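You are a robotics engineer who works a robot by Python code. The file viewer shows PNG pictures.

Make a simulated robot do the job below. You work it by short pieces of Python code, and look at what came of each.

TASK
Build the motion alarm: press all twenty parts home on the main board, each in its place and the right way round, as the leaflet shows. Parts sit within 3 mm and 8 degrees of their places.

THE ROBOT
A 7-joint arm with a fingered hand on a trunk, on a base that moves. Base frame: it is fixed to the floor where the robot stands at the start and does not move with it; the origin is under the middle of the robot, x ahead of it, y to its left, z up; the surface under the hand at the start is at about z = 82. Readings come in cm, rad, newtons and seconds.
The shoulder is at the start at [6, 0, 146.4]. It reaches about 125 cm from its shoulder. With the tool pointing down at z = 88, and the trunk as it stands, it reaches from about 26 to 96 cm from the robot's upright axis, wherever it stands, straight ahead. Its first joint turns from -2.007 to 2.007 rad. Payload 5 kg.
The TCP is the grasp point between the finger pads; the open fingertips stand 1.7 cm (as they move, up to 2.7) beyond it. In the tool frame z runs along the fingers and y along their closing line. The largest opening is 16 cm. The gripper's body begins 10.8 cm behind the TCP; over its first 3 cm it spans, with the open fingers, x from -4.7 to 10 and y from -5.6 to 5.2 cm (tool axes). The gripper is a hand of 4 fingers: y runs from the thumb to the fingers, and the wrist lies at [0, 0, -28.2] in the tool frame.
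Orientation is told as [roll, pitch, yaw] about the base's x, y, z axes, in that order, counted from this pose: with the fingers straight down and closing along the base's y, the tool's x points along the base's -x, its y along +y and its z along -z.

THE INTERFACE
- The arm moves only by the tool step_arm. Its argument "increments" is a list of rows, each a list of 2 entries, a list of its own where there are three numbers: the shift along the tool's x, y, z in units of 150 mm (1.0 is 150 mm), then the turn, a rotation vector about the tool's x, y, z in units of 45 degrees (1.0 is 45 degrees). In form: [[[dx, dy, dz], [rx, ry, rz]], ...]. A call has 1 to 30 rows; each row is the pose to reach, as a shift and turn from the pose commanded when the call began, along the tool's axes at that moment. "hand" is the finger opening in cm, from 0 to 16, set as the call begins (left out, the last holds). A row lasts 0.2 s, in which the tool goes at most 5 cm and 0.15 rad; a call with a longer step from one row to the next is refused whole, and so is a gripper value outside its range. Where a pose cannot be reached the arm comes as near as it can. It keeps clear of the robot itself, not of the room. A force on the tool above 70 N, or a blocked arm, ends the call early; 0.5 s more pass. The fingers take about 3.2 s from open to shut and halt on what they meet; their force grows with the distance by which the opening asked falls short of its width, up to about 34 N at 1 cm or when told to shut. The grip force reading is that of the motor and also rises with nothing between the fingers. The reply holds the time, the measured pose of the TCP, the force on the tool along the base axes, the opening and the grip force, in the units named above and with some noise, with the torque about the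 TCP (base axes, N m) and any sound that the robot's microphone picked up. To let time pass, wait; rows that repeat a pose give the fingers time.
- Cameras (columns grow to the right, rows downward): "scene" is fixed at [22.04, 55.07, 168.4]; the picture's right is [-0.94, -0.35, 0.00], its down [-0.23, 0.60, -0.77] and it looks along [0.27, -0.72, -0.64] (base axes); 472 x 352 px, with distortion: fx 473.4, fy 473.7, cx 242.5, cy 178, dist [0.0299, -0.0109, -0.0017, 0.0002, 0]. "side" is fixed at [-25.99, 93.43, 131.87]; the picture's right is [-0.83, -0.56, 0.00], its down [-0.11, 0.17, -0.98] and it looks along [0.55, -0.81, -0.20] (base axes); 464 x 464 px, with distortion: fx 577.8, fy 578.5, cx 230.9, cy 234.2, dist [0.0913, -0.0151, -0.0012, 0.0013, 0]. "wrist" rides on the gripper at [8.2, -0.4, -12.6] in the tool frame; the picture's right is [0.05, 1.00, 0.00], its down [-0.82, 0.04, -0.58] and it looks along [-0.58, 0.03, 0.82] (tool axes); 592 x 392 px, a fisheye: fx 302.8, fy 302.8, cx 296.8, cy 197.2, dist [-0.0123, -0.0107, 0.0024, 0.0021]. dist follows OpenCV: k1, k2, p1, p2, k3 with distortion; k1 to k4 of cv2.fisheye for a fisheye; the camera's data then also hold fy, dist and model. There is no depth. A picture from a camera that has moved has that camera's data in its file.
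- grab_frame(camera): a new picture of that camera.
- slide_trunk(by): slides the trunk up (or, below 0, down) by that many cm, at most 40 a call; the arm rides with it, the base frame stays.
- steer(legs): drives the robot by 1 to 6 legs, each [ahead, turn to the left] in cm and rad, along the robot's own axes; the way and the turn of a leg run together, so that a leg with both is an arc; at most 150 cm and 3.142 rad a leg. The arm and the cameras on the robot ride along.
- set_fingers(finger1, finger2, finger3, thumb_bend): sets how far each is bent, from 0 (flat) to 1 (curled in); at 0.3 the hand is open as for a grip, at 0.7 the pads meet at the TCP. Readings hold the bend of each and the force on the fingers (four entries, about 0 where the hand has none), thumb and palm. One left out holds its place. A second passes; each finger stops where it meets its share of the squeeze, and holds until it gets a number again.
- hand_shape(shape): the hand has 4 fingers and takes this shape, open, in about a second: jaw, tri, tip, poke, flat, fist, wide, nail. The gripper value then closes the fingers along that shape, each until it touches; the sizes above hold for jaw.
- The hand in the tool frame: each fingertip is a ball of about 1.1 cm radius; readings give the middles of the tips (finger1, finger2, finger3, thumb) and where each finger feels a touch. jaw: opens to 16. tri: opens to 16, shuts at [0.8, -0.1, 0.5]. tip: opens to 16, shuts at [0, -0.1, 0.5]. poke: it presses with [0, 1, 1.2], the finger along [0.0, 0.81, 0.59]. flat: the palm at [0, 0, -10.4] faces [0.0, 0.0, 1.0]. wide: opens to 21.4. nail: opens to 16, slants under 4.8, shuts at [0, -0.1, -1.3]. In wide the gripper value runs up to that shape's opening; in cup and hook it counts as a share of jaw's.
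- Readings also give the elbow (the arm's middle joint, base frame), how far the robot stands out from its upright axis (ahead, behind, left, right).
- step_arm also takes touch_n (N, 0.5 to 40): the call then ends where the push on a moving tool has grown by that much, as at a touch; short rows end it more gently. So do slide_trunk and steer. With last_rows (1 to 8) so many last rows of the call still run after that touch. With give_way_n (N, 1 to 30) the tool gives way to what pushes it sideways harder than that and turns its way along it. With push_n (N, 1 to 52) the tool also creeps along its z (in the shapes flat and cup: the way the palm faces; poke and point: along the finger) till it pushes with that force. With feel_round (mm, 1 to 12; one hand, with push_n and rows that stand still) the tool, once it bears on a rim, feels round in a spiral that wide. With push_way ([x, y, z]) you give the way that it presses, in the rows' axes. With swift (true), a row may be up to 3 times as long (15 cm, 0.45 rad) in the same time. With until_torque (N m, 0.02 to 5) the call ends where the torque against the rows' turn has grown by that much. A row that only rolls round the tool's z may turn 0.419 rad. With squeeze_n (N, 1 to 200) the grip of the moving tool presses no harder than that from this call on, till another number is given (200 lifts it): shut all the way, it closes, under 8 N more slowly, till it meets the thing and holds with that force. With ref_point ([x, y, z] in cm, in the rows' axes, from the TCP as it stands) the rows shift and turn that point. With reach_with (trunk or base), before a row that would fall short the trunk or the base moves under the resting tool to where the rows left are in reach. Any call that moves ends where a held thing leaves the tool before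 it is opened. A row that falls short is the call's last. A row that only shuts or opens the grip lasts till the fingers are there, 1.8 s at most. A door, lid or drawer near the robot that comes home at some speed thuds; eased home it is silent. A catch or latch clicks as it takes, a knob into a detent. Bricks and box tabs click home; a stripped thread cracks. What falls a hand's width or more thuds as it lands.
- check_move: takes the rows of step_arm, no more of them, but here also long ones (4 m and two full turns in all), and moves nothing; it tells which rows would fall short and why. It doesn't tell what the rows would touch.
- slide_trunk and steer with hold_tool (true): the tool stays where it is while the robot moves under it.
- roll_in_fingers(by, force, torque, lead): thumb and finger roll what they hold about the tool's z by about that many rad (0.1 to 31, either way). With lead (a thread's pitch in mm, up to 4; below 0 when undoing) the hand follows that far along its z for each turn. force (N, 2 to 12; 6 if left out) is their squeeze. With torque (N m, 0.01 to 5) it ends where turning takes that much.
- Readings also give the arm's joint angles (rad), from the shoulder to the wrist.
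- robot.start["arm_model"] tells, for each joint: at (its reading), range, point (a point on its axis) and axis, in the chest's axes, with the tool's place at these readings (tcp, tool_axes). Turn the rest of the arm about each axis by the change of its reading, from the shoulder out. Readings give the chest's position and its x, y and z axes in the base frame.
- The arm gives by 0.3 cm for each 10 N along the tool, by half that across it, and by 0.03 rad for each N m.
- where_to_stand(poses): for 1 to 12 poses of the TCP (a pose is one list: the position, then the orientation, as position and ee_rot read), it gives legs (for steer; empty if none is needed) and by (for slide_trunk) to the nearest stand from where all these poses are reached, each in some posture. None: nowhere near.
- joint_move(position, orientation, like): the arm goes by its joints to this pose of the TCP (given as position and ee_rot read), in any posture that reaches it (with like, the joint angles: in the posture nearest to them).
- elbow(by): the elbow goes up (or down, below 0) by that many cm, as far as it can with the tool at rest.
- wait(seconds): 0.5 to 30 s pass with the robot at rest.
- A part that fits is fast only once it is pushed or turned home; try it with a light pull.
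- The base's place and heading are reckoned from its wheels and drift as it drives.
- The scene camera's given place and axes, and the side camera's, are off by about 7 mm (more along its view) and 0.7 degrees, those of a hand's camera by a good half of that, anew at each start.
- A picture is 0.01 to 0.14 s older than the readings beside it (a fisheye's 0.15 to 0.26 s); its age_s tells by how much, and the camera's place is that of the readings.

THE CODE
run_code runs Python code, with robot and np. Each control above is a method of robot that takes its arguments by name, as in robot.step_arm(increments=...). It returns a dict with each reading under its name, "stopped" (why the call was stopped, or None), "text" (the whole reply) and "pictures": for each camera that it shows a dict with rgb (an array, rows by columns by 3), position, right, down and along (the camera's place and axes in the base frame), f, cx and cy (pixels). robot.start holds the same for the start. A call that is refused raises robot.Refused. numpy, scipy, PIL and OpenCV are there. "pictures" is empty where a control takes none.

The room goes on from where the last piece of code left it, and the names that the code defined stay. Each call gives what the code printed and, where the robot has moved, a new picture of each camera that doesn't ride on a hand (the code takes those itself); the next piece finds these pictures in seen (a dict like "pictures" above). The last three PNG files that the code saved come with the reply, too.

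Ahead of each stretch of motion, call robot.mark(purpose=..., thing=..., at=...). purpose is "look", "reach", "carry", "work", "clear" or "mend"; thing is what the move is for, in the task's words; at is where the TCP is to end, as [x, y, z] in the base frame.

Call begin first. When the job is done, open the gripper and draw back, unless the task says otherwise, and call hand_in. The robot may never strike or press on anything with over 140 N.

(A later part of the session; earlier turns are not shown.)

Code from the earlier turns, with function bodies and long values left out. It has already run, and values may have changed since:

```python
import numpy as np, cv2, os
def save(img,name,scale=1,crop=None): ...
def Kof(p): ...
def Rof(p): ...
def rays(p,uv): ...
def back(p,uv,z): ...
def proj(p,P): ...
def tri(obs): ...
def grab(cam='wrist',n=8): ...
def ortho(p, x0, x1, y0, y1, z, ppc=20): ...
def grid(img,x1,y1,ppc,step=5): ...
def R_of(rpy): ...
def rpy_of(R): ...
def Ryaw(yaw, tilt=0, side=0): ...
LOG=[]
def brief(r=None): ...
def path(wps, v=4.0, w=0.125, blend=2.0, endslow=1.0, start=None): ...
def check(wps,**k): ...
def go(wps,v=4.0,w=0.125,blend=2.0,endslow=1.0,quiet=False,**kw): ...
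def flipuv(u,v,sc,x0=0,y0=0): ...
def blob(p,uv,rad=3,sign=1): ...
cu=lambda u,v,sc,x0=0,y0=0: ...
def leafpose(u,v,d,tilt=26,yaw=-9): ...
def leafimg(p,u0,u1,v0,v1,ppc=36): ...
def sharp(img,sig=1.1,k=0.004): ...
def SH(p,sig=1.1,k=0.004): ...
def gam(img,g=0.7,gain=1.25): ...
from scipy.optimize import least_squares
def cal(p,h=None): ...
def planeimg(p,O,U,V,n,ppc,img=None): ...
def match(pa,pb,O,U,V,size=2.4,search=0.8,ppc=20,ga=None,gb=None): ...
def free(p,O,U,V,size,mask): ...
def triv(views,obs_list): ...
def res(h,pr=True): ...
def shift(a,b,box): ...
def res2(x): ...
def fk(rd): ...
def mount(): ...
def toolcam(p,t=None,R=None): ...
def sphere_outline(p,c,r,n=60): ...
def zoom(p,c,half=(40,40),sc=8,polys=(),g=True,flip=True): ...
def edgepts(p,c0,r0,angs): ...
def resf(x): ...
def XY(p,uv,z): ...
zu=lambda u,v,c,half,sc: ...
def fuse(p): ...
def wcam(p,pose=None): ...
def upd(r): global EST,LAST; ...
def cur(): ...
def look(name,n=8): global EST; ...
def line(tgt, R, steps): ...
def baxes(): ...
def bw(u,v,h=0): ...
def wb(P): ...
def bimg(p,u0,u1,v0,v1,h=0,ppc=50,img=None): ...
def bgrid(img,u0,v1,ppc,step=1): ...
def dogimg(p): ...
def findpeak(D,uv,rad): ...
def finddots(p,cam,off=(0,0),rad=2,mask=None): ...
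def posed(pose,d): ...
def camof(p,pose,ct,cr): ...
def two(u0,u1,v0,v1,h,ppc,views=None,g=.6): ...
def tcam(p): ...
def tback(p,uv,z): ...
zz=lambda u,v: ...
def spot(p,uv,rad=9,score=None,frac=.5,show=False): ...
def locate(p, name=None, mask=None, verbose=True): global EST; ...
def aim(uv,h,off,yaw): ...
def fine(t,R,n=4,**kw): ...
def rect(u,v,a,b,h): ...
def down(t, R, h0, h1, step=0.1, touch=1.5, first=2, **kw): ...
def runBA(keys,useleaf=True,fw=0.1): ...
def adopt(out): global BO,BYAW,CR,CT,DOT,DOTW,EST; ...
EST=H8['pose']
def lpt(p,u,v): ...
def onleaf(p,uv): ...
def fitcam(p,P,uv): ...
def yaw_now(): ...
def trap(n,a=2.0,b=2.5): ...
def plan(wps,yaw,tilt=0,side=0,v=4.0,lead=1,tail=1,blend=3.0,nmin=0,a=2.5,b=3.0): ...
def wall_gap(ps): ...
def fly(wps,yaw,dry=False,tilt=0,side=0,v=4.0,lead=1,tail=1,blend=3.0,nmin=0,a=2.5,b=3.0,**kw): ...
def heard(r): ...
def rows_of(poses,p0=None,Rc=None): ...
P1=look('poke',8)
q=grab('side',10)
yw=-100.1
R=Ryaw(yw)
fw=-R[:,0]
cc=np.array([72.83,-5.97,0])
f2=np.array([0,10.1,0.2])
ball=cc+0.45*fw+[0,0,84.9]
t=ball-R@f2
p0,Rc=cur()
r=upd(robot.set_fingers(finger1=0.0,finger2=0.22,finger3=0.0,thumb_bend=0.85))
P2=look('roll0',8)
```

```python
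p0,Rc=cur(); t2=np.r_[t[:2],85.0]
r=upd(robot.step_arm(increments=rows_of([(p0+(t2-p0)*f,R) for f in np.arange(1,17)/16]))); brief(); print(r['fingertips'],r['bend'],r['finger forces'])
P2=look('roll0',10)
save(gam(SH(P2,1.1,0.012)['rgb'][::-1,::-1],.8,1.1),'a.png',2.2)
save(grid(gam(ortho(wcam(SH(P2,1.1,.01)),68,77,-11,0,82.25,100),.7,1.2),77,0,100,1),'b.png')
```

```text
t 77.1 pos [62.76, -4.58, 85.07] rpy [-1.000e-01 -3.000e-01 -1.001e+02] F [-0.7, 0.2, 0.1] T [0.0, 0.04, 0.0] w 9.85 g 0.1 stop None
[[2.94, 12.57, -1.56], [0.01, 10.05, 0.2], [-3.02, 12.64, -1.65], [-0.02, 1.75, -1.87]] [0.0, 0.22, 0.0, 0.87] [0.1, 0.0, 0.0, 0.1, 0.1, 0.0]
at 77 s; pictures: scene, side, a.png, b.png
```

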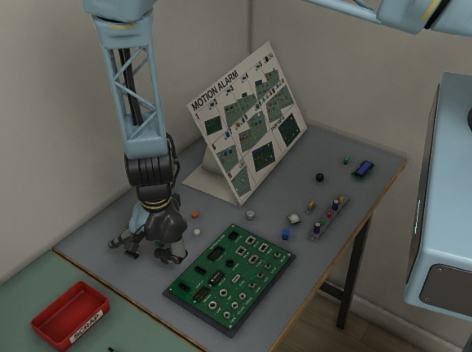

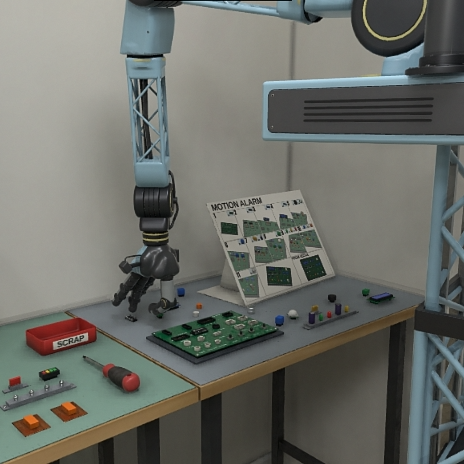

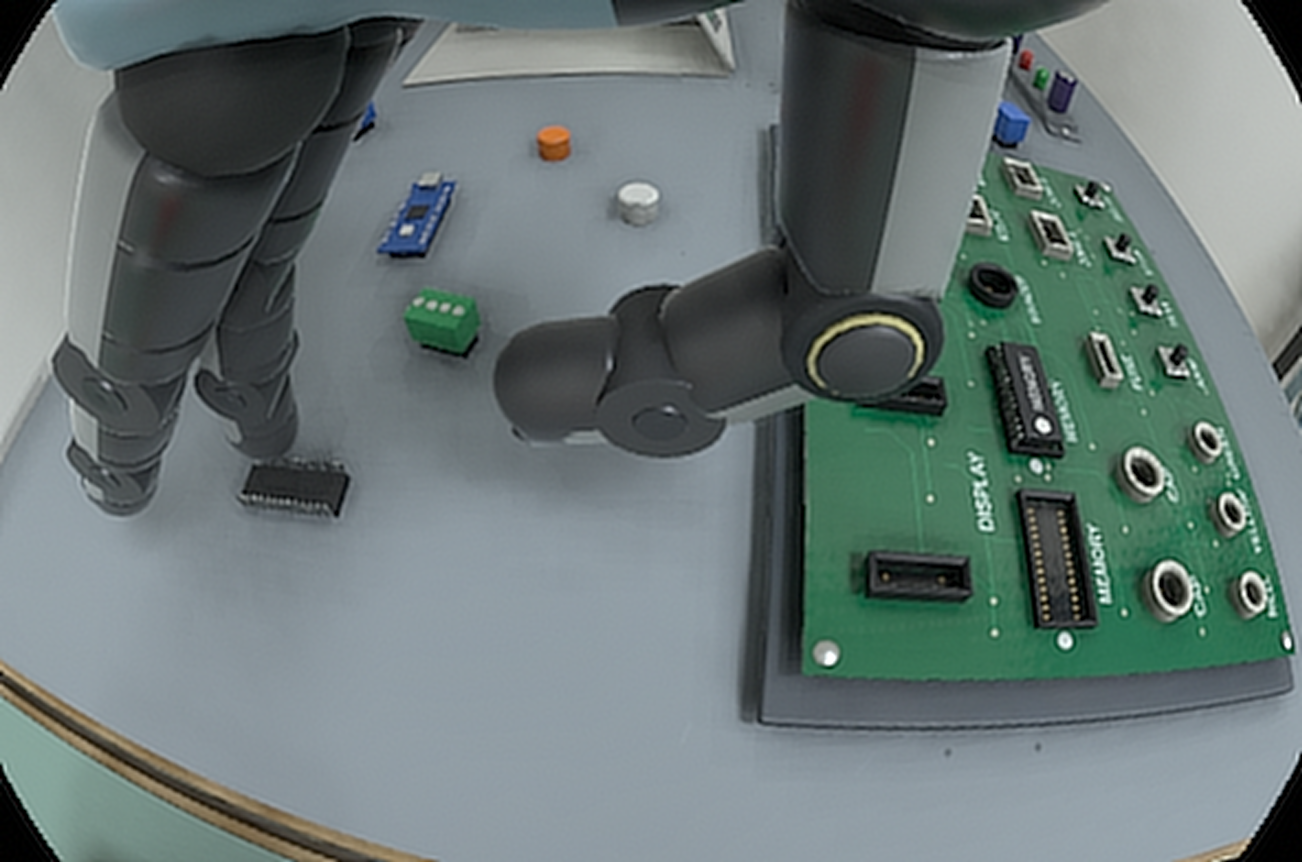

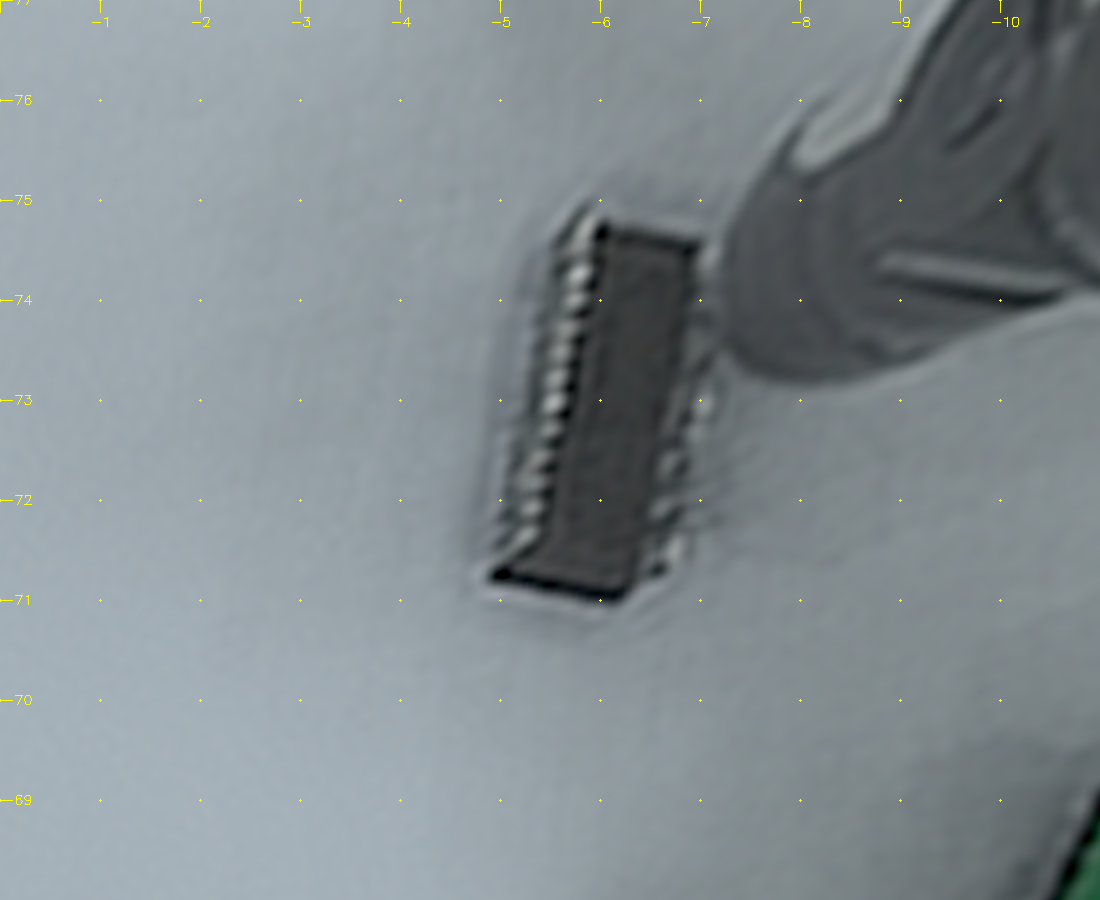

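```python
f2=np.array([0,10.05,0.2]); cc=np.array([72.83,-5.97,0]); t=cc+0.47*fw-R@f2
r=down(t,R,84.35,83.3,step=0.08,touch=1.2,first=2); print(r['fingertips'])
P3=look('roll1',8); bl=EST[0]+EST[1]@np.array(r['fingertips'][1]); print('ball',bl,'ahead of centre',(bl-cc)@fw)
save(zoom(SH(P3,1.1,0.012),np.array(flipuv(280,450,2.2)),(50,40),11),'a.png')
```

```text
t 79.9 pos [62.97, -4.54, 83.75] rpy [   0.5    0.2 -100.1] F [-0.6, -0.2, 1.9] T [0.0, -0.15, 0.01] w 9.95 g 0.9 stop stopped in row 11: the force on the tool changed by as much as was asked; the commanded pose now lies on the row's line, as far along as the tool got
[0.0, 1.3, 0.0, 0.0, 0.0, 0.1] [None, [0.04, 10.05, 1.19], None, None] ["joints allow a turn about the tool's z of: [4.014, -4.189]", 'trunk travel left (down, up): [-82.5, 16.5]', "stopped in row 11: the force on the tool changed by as much as was asked; the commanded pose now lies on the row's line, as far along as the tool got"]
[[2.94, 12.57, -1.56], [0.01, 10.05, 0.2], [-3.02, 12.64, -1.65], [-0.02, 1.55, -1.91]]
ball [72.83696129 -6.41968152 83.71623405] ahead of centre 0.4414921060022171
at 80 s; pictures: scene, side, a.png
```

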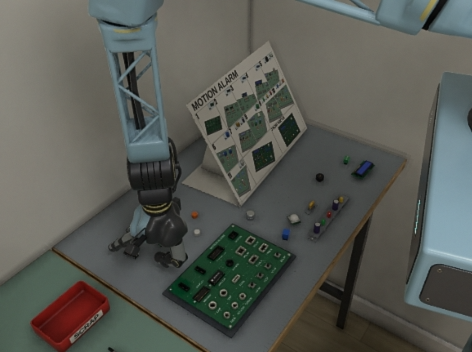

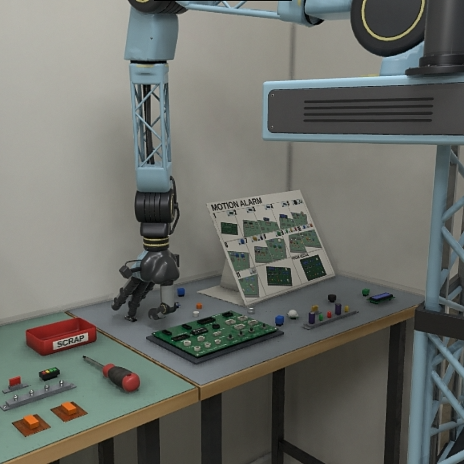

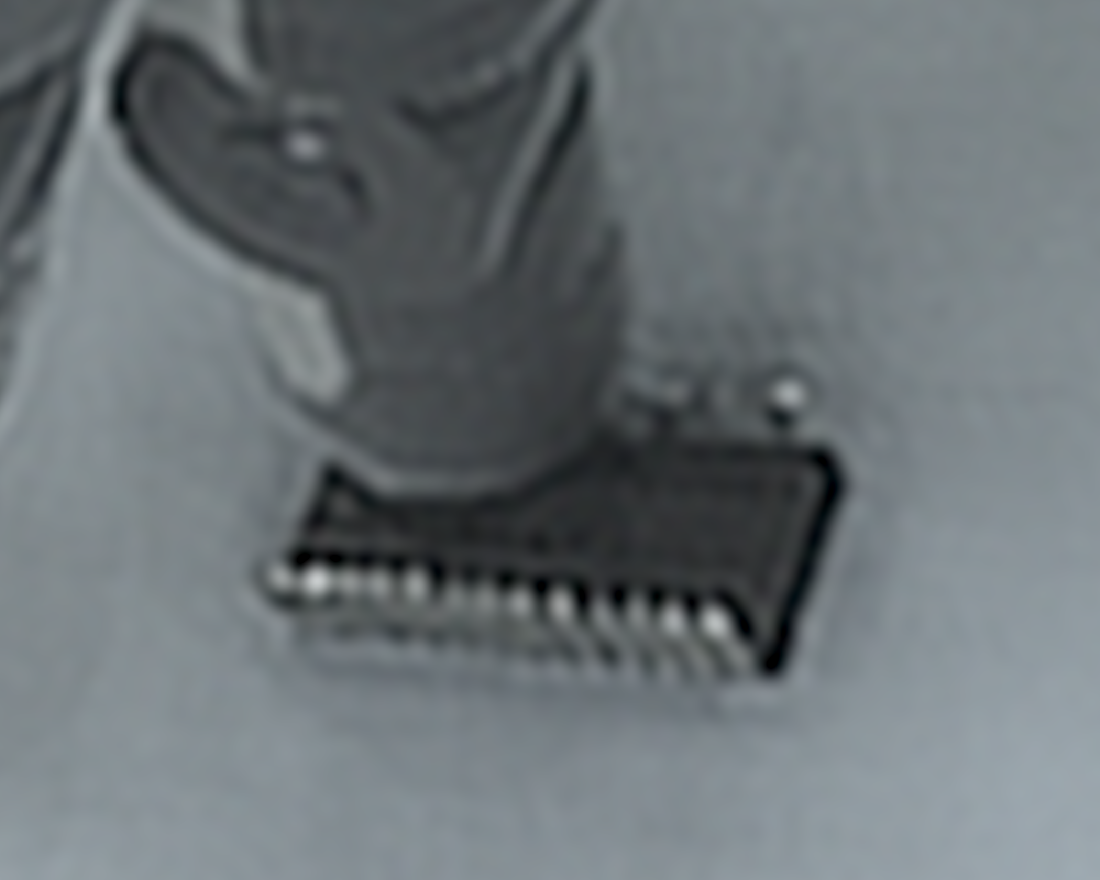

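```python
r=upd(robot.step_arm(increments=[[[-x/15,0,0],[0,0,0]] for x in np.arange(1,13)*0.1],push_n=2.0)); brief(); print(r['fingertips'],r.get('touch'),r['finger forces'])
P4=look('roll2',8); bl=EST[0]+EST[1]@np.array(r['fingertips'][1]); print('ball',bl,'ahead of centre',(bl-cc)@fw)
save(zoom(SH(P4,1.1,0.012),np.array(flipuv(280,450,2.2)),(50,40),11),'a.png')
```

```text
t 82.7 pos [62.64, -5.68, 83.58] rpy [   0.3    0.3 -100.1] F [0.5, -0.1, 0.3] T [0.0, -0.01, -0.02] w 9.96 g 0.1 stop None
[[2.94, 12.57, -1.56], [0.02, 10.1, 0.13], [-3.02, 12.64, -1.65], [0.03, 1.6, -1.63]] None [0.0, 0.0, 0.0, 0.0, 0.1, 0.0]
ball [72.63008174 -7.58309107 83.50933144] ahead of centre 1.6231522953338142
at 83 s; pictures: scene, side, a.png
```

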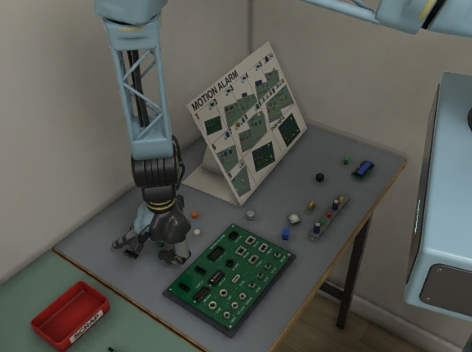

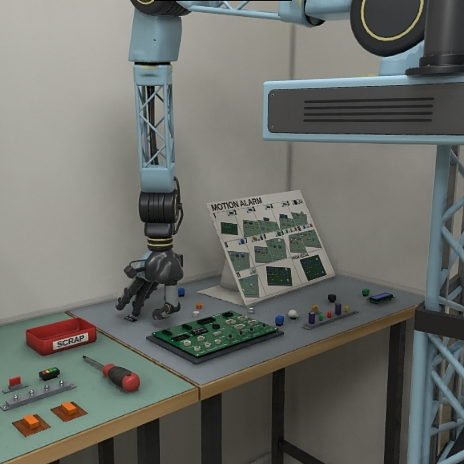

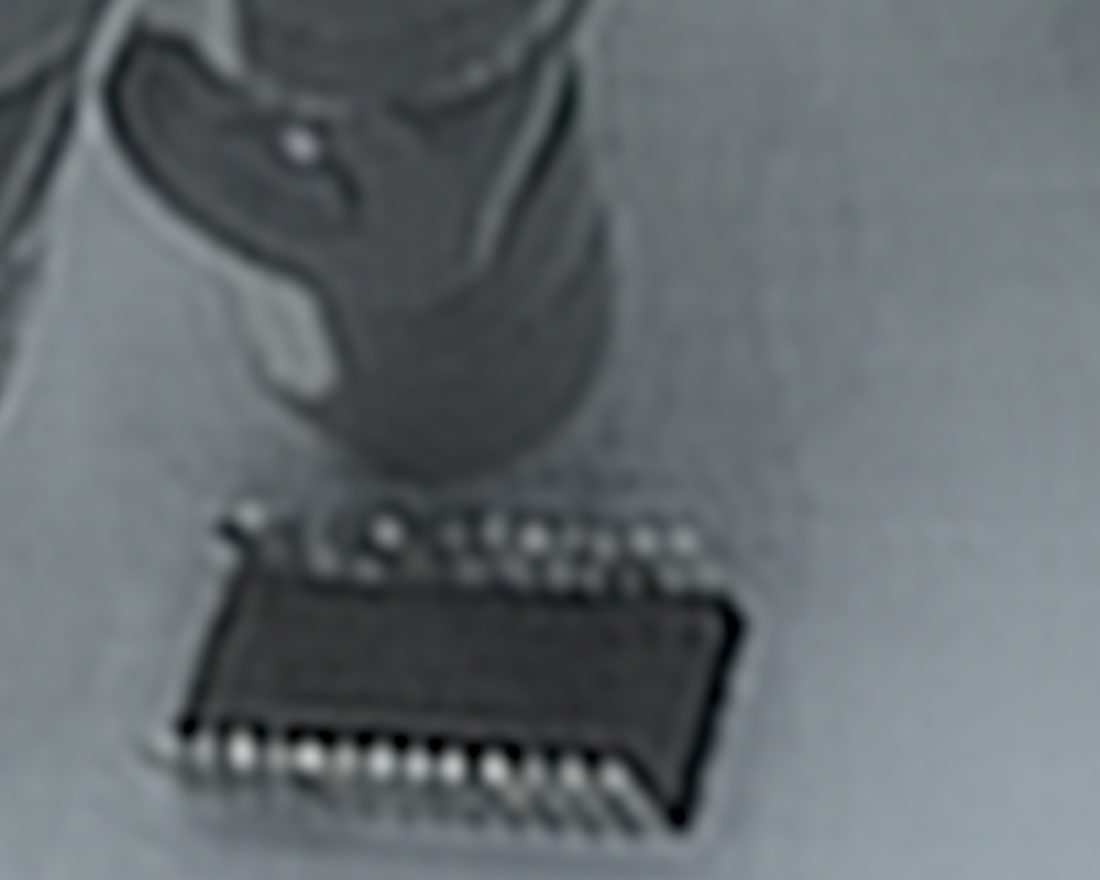

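```python
ims=[grid(gam(ortho(wcam(SH(p,1.1,.01)),70,76,-9,-3,82.3,110),.7,1.2),76,-3,110,1) for p in(P3,P4)]
save(np.hstack(ims),'a.png')
for l in LOG[-3:]: print(l['text'],'\n')
```

```text
clock: 77.1
position: [62.76, -4.58, 85.07]
ee_rot: [-0.001, -0.006, -1.747]
ft_force: [-0.7, 0.2, 0.1]
ft_torque: [0.0, 0.04, 0.0]
gripper_width: 9.85
grasp_force: 0.1
shape: fingers
bend: [0.0, 0.22, 0.0, 0.87]
finger forces: [0.1, 0.0, 0.0, 0.1, 0.1, 0.0]
fingertips: [[2.94, 12.57, -1.56], [0.01, 10.05, 0.2], [-3.02, 12.64, -1.65], [-0.02, 1.75, -1.87]]
joint angles: [-0.052, 1.257, -0.147, 1.808, 1.033, 0.155, -0.846]
elbow: [54.89, 2.01, 158.08]
joints allow a turn about the tool's z of: [4.014, -4.363]
trunk travel left (down, up): [-82.6, 16.4]
robot x, y, heading: [0.03, -0.16, 0.001]
stands out: [77.4, 31.0, 35.0, 35.0]
chest position: [-0.01, 0.06, 147.04]
chest axes: [[1.0, 0.0, -0.0002], [0.0, 1.0, -0.0002], [0.0002, 0.0002, 1.0]] 

clock: 79.9
position: [62.97, -4.54, 83.75]
ee_rot: [0.009, 0.004, -1.747]
ft_force: [-0.6, -0.2, 1.9]
ft_torque: [0.0, -0.15, 0.01]
gripper_width: 9.95
grasp_force: 0.9
shape: fingers
bend: [0.0, 0.21, 0.0, 0.86]
finger forces: [0.0, 1.3, 0.0, 0.0, 0.0, 0.1]
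fingertips: [[2.94, 12.57, -1.56], [0.01, 10.05, 0.2], [-3.02, 12.64, -1.65], [-0.02, 1.55, -1.91]]
touch: [-, [0.04, 10.05, 1.19], -, -]
joint angles: [-0.017, 1.278, -0.113, 1.791, 1.031, 0.131, -0.866]
elbow: [55.08, 0.37, 157.25]
joints allow a turn about the tool's z of: [4.014, -4.189]
trunk travel left (down, up): [-82.5, 16.5]
robot x, y, heading: [0.03, -0.16, 0.001]
stands out: [77.6, 31.0, 35.0, 35.0]
chest position: [-0.03, 0.07, 147.04]
chest axes: [[1.0, 0.0, -0.0001], [0.0, 1.0, -0.0002], [0.0001, 0.0002, 1.0]]
stopped in row 11: the force on the tool changed by as much as was asked; the commanded pose now lies on the row's line, as far along as the tool got 

clock: 82.7
position: [62.64, -5.68, 83.58]
ee_rot: [0.005, 0.005, -1.747]
ft_force: [0.5, -0.1, 0.3]
ft_torque: [0.0, -0.01, -0.02]
gripper_width: 9.96
grasp_force: 0.1
shape: fingers
bend: [0.0, 0.22, 0.0, 0.87]
finger forces: [0.0, 0.0, 0.0, 0.0, 0.1, 0.0]
fingertips: [[2.94, 12.57, -1.56], [0.02, 10.1, 0.13], [-3.02, 12.64, -1.65], [0.03, 1.6, -1.63]]
joint angles: [0.003, 1.283, -0.113, 1.787, 1.019, 0.133, -0.874]
elbow: [55.11, -0.74, 157.14]
joints allow a turn about the tool's z of: [4.189, -4.189]
trunk travel left (down, up): [-82.5, 16.5]
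robot x, y, heading: [0.03, -0.16, 0.001]
stands out: [77.3, 31.0, 35.0, 35.0]
chest position: [-0.03, 0.05, 147.04]
chest axes: [[1.0, 0.0, -0.0001], [0.0, 1.0, -0.0001], [0.0001, 0.0001, 1.0]]
at 83 s; pictures: a.png
```

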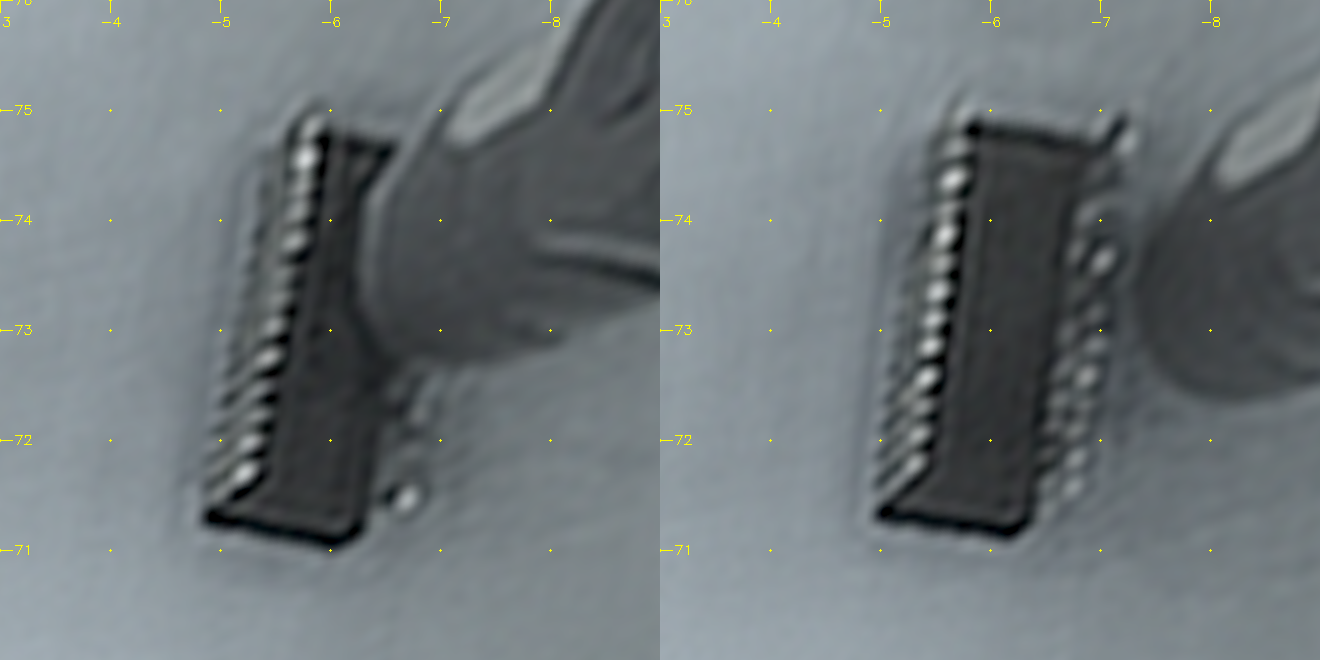

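```python
yw=-98.5; R=Ryaw(yw); fw=-R[:,0]; cc=np.array([72.93,-6.03,0]); f2=np.array([0,10.1,0.13]); t=cc+0.5*fw-R@f2
p0,Rc=cur()
ps=[(p0+[0,0,.35],Rc),(p0*.6+t*.4,R),(p0*.25+t*.75,R),(t.copy(),R)]
for q,z in zip(ps[1:],(84.15,84.2,84.15)): q[0][2]=z
ps+=[(np.r_[t[:2],z],R) for z in np.arange(84.0,83.3,-0.08)]
r=upd(robot.step_arm(increments=rows_of(ps),touch_n=1.2)); brief(); print(r['fingertips'],r.get('touch'))
P5=look('roll3',6); bl=EST[0]+EST[1]@np.array(r['fingertips'][1]); a0=(bl-cc)@fw; print('ball',bl,'ahead of centre',a0)
assert r['stopped'] and 0.25<a0<0.68
xs=np.array([-0.15,0.08,0.34,0.6,0.83,1.13,1.39,1.6]); zs=np.array([1.85,1.87,1.88,1.85,1.77,1.62,1.40,1.2])
x0=a0-0.66; X=np.linspace(x0,1.0,7)[1:]
rows=[[[-(x-x0)/15,0,(1.85-np.interp(x,xs,zs)+0.14)/15],[0,0,0]] for x in X]
r=upd(robot.step_arm(increments=rows)); brief(); print(r['fingertips'],r.get('touch'),r['finger forces'])
P6=look('roll4',8); bl=EST[0]+EST[1]@np.array(r['fingertips'][1]); print('ball',bl,'ahead of centre',(bl-cc)@fw)
save(zoom(SH(P6,1.1,0.012),np.array(flipuv(280,450,2.2)),(50,40),11),'a.png')
```

```text
t 85.2 pos [63.09, -5.01, 83.88] rpy [  0.1   0.1 -98.5] F [0.6, -0.7, 1.3] T [-0.08, -0.18, 0.01] w 9.97 g 1.0 stop stopped in row 10: the force on the tool changed by as much as was asked; the commanded pose now lies on the row's line, as far along as the tool got
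[[2.94, 12.57, -1.56], [-0.07, 10.01, 0.19], [-3.02, 12.64, -1.65], [-0.01, 1.64, -1.49]] [None, [0.04, 10.02, 1.14], None, None]
ball [72.92615587 -6.58218048 83.69539152] ahead of centre 0.5466834542969862
t 87.1 pos [62.7, -6.06, 83.58] rpy [ -0.1  -0.1 -98.7] F [-0.2, -0.3, -0.2] T [0.05, -0.02, 0.01] w 9.97 g 0.2 stop None
[[2.94, 12.57, -1.56], [-0.03, 9.9, 0.29], [-3.02, 12.64, -1.65], [-0.01, 1.64, -1.49]] None [0.1, 0.1, 0.1, 0.1, 0.1, 0.0]
ball [72.53218181 -7.63702547 83.21721352] ahead of centre 1.6481749519680982
at 87 s; pictures: scene, side, a.png
```

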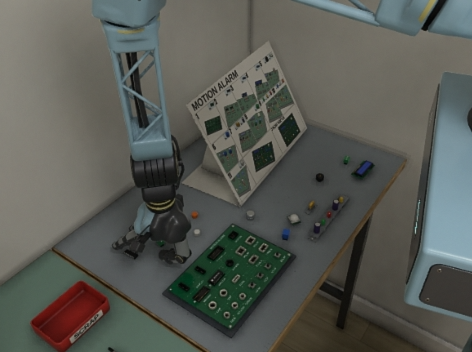

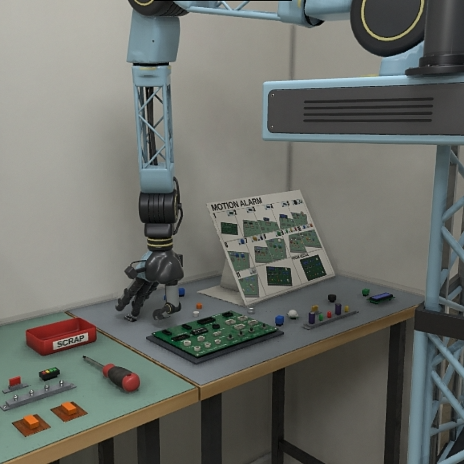

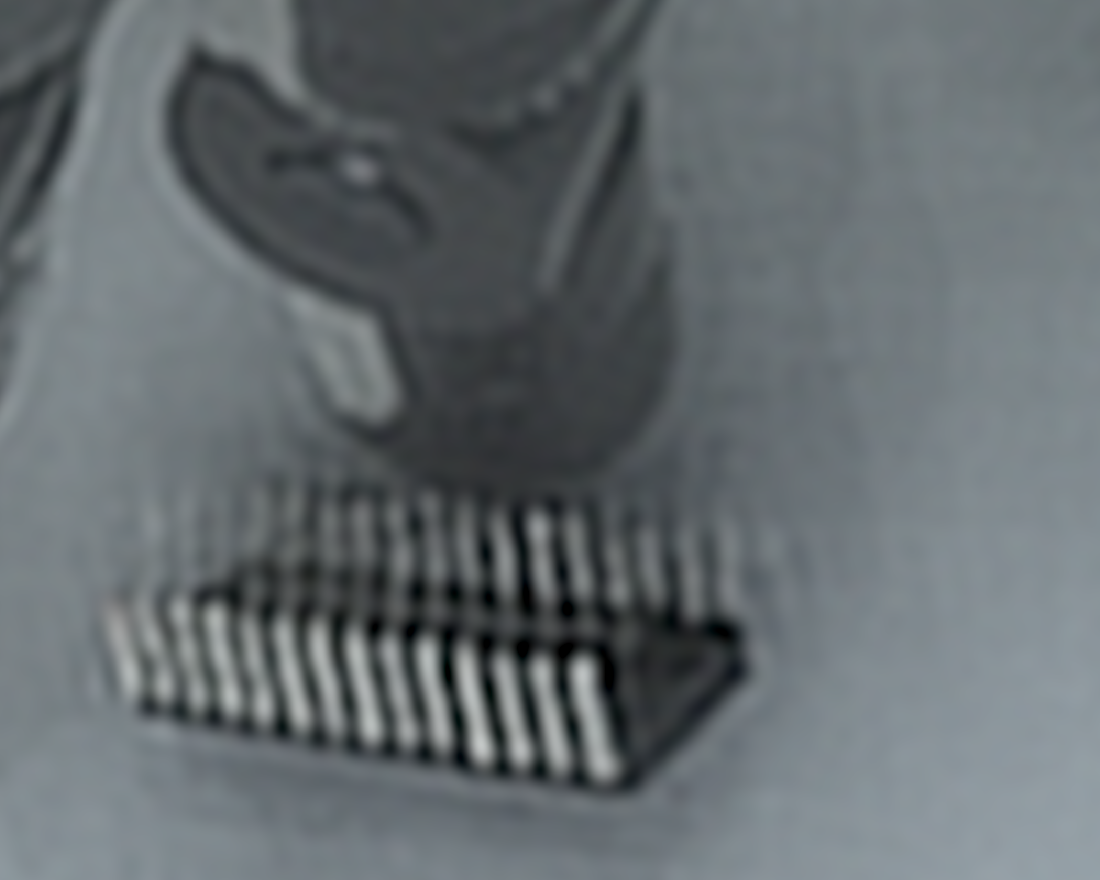

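```python
cz=np.array(flipuv(280,450,2.2)); zq=lambda u,v:zu(u,v,cz,(50,40),11)
def chipm(x,y,yaw,phi):
    f=np.array([np.cos(np.radians(yaw)),np.sin(np.radians(yaw)),0]); l=np.array([-f[1],f[0],0]); ph=np.radians(phi)
    up=f*np.sin(ph)+np.array([0,0,np.cos(ph)]); bk=-f*np.cos(ph)+np.array([0,0,np.sin(ph)])
    return lambda a,s_,h:np.array([x,y,81.88])+a*l+s_*bk+h*up
ptsm=[((-1.65,1.36,.85),(582,657)),((1.65,1.36,.85),(115,600)),((-1.65,1.36,.2),(607,775)),((1.65,1.36,.2),(133,695)),((-1.65,-.04,.85),(725,520)),((-1.78,0,0),(750,672)),((-1.78,1.32,0),(625,797))]
cam=wcam(P6)
def f(x): m=chipm(*x); return (proj(cam,[m(*a) for a,_ in ptsm])-np.array([zq(*b) for _,b in ptsm])).ravel()
s_=least_squares(f,[72.8,-6.7,-98,60]); print(s_.x,f(s_.x).round(1)); m=chipm(*s_.x)
print('E ahead of old centre',(m(0,0,0)-cc)@fw,'ball from E',(bl-m(0,0,0))@fw,bl[2]-81.88)
box=[m(a,s,h) for a,s,h in [(-1.78,0,0),(-1.78,1.32,0),(-1.78,1.32,.85),(-1.78,0,.85),(-1.78,0,0),(1.78,0,0),(1.78,1.32,0),(1.78,1.32,.85),(-1.78,1.32,.85),(-1.78,1.32,0),(1.78,1.32,0)]]
save(zoom(SH(P6,1.1,0.012),cz,(50,40),11,[(proj(cam,box),1),sphere_outline(cam,bl,1.0)]),'a.png')
```

```text
[  72.96424712   -6.4400068  -100.08000864   30.65695519] [ 0.3  0.1  0.3  0.7  0.1  0.6 -0.7 -0.2  1.5 -0.7 -0.3 -0.2 -1.2 -0.3]
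E ahead of old centre 0.40044118704860004 ball from E 1.247733764919498 1.337213524385163
at 87 s; pictures: a.png
```

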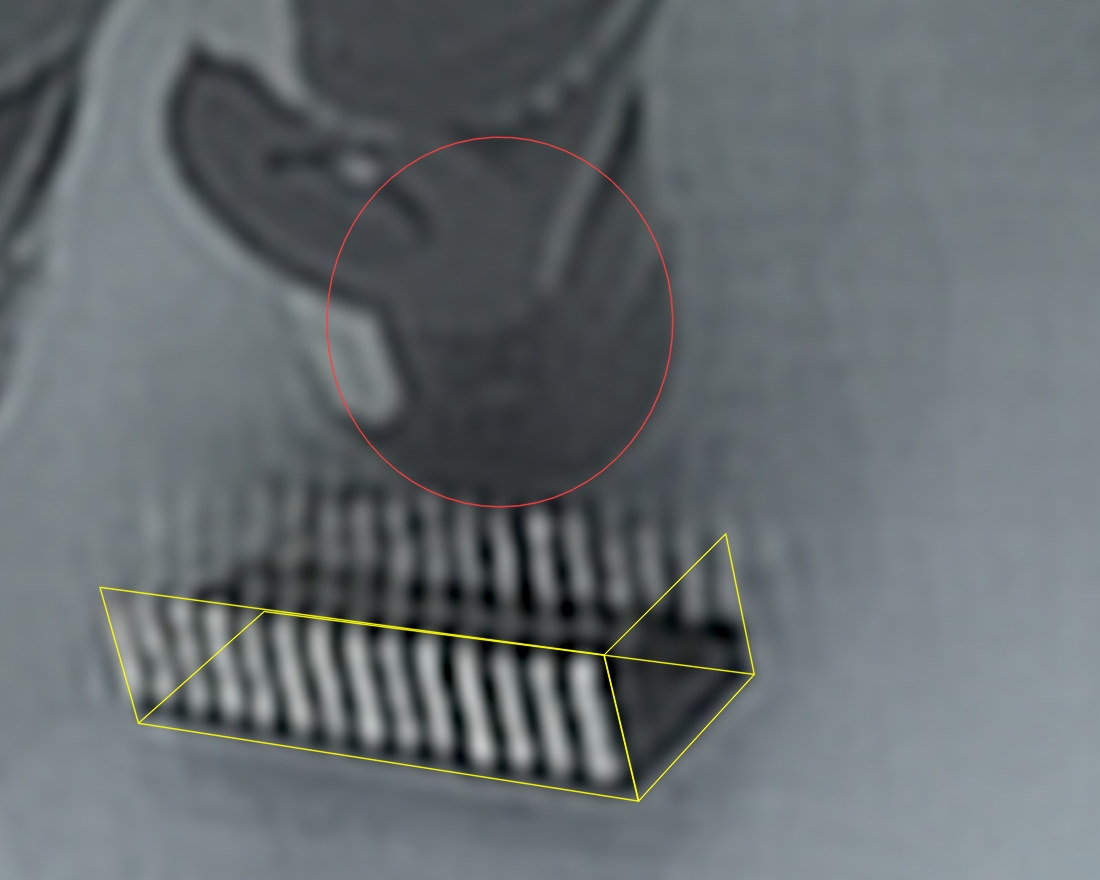

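```python
p0,Rc=cur(); yw=-100; R=Ryaw(yw); fw=-R[:,0]; cc=m(0,0,0)*[1,1,0]-0.66*fw; f2=np.array([0,10.0,0.2]); t=cc+0.45*fw-R@f2
ps=[(p0+[0,0,.3],Rc),(p0+[0,0,.8],Rc),(np.r_[(p0*.6+t*.4)[:2],84.6],R),(np.r_[(p0*.2+t*.8)[:2],84.6],R),(np.r_[t[:2],84.55],R)]
r=upd(robot.step_arm(increments=rows_of(ps))); brief()
P7=look('roll5',8)
save(grid(gam(ortho(wcam(SH(P7,1.1,.01)),70,76,-9,-3,82.3,110),.7,1.2),76,-3,110,1),'a.png'); print(cc)
```

```text
t 88.8 pos [63.19, -4.51, 84.59] rpy [ -0.1  -0.2 -99.9] F [0.0, -0.1, -0.4] T [-0.01, 0.01, 0.03] w 9.97 g 0.1 stop None
[73.07885491 -5.79003369  0.        ]
at 89 s; pictures: scene, side, a.png
```

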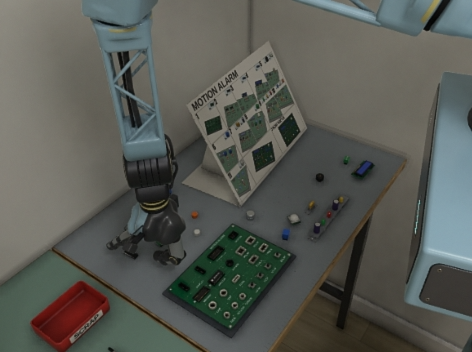

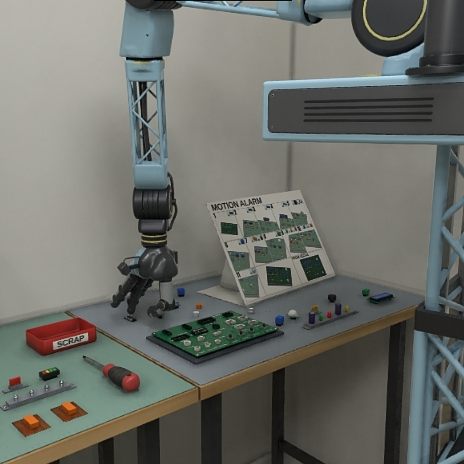

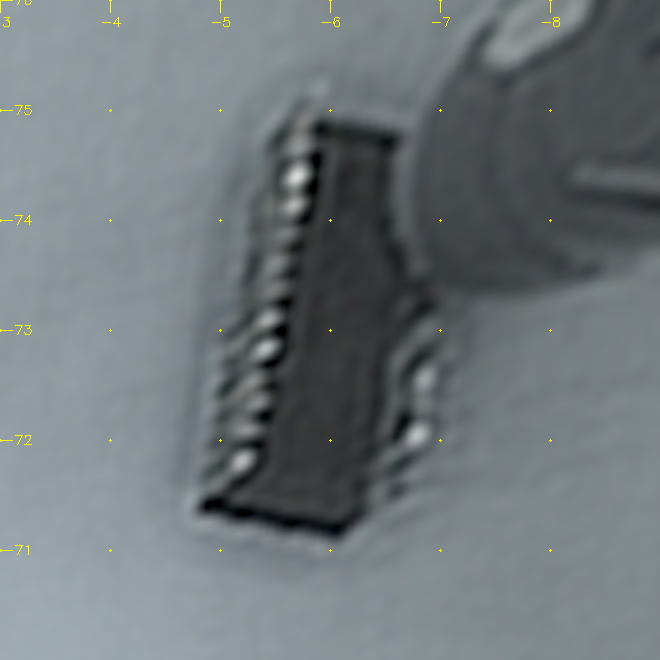

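```python
r=upd(robot.set_fingers(finger1=0.22,finger2=0.22)); print(r['fingertips'],r['bend'])
yw=-100.3; R=Ryaw(yw); fw=-R[:,0]; cc=np.array([72.93,-5.92,0]); f2=np.array([0,10.05,0.2]); t=cc+0.42*fw-R@f2
r=down(t,R,84.2,83.3,step=0.07,touch=1.2,first=3); print(r['fingertips'],r['bend'])
P8=look('roll6',6); bl=EST[0]+EST[1]@np.array(r['fingertips'][1]); a0=(bl-cc)@fw; print('ball',bl,'ahead of centre',a0)
save(zoom(SH(P8,1.1,0.012),cz,(50,40),11),'a.png')
```

```text
[[3.02, 10.03, 0.09], [-0.01, 10.18, 0.21], [-3.02, 12.64, -1.65], [-0.01, 1.64, -1.49]] [0.22, 0.22, 0.0, 0.87]
t 92.5 pos [62.9, -4.59, 83.87] rpy [   0.2    0.2 -100.4] F [-0.1, -0.2, 2.3] T [-0.04, -0.24, 0.02] w 7.73 g 1.4 stop stopped in row 10: the force on the tool changed by as much as was asked; the commanded pose now lies on the row's line, as far along as the tool got
[0.0, 2.4, 0.1, 0.0, 0.1, 0.0] [None, [0.05, 9.92, 1.25], None, None] ["joints allow a turn about the tool's z of: [4.014, -4.189]", 'trunk travel left (down, up): [-82.5, 16.5]', "stopped in row 10: the force on the tool changed by as much as was asked; the commanded pose now lies on the row's line, as far along as the tool got"]
[[2.96, 10.11, 0.13], [-0.02, 9.85, 0.28], [-3.02, 12.64, -1.65], [-0.01, 1.64, -1.49]] [0.22, 0.22, 0.0, 0.87]
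ball [72.6350801  -6.40210315 83.67757381] ahead of centre 0.5270664113186102
at 92 s; pictures: scene, side, a.png
```

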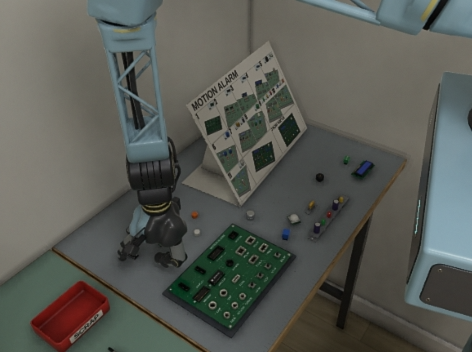

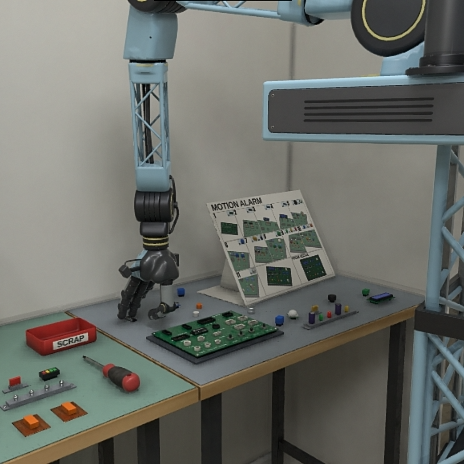

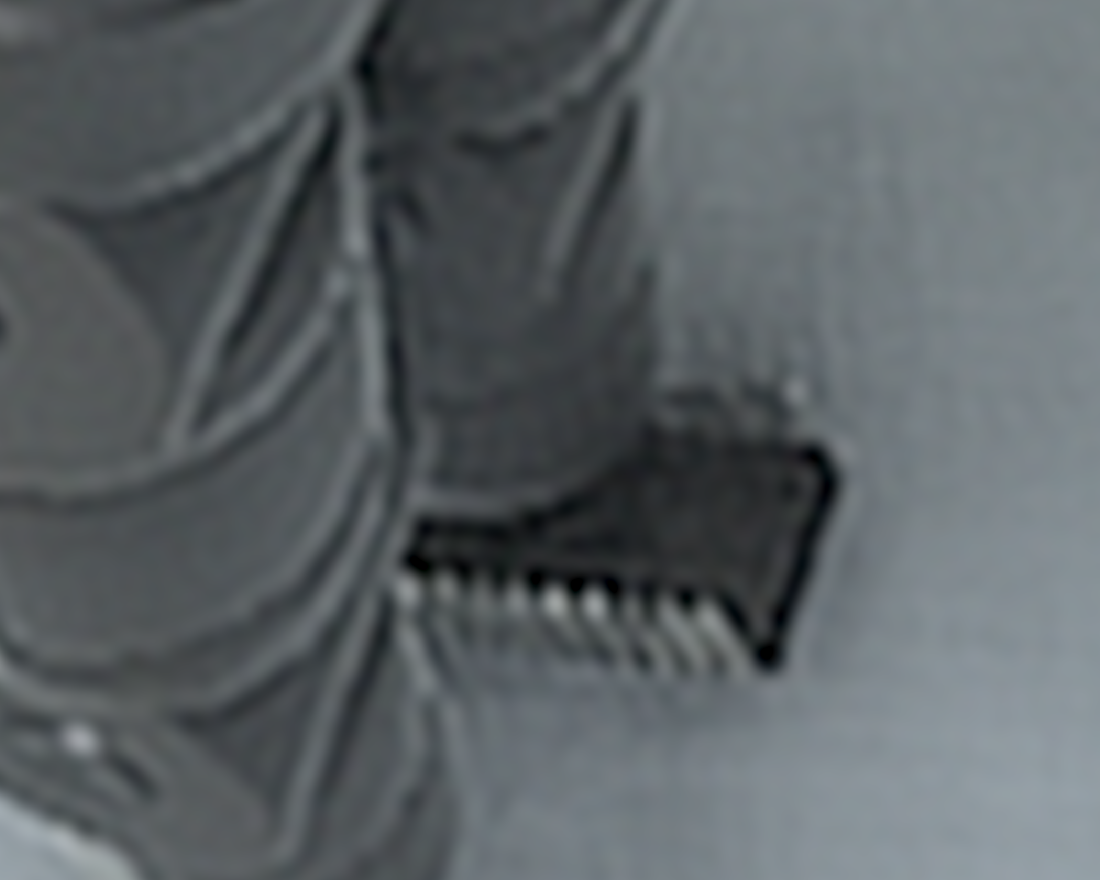

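```python
x0=-0.2; XS=[0.05,0.3,0.55,0.8,1.0,1.2,1.38,1.6,1.85,2.1]; ZS=[1.72,1.71,1.68,1.60,1.50,1.38,1.28,1.30,1.42,1.5]
r=upd(robot.step_arm(increments=[[[-(x-x0)/15,0,(1.72-z)/15],[0,0,0]] for x,z in zip(XS,ZS)])); brief(); print(r['fingertips'],r.get('touch'),r['finger forces'])
P9=look('roll7',8); bl=EST[0]+EST[1]@np.array(r['fingertips'][1]); print('ball',bl,'ahead of centre',(bl-cc)@fw)
save(zoom(SH(P9,1.1,0.012),cz,(50,40),11),'a.png')
q=grab('side',12); save(zoom(SH(q,.7,0.02),np.array([133,312]),(20,16),28,flip=False),'c.png')
```

```text
t 94.8 pos [62.56, -6.69, 83.57] rpy [  -0.3    0.2 -100.3] F [0.3, 0.4, 0.5] T [-0.02, 0.02, 0.01] w 7.67 g 0.2 stop None
[[3.04, 10.01, 0.22], [-0.07, 10.02, 0.16], [-3.02, 12.64, -1.65], [-0.01, 1.64, -1.49]] None [0.3, 0.0, 0.0, 0.0, 0.1, 0.0]
ball [72.33953316 -8.69431547 83.44229039] ahead of centre 2.835184263620005
at 95 s; pictures: scene, side, a.png, c.png
```

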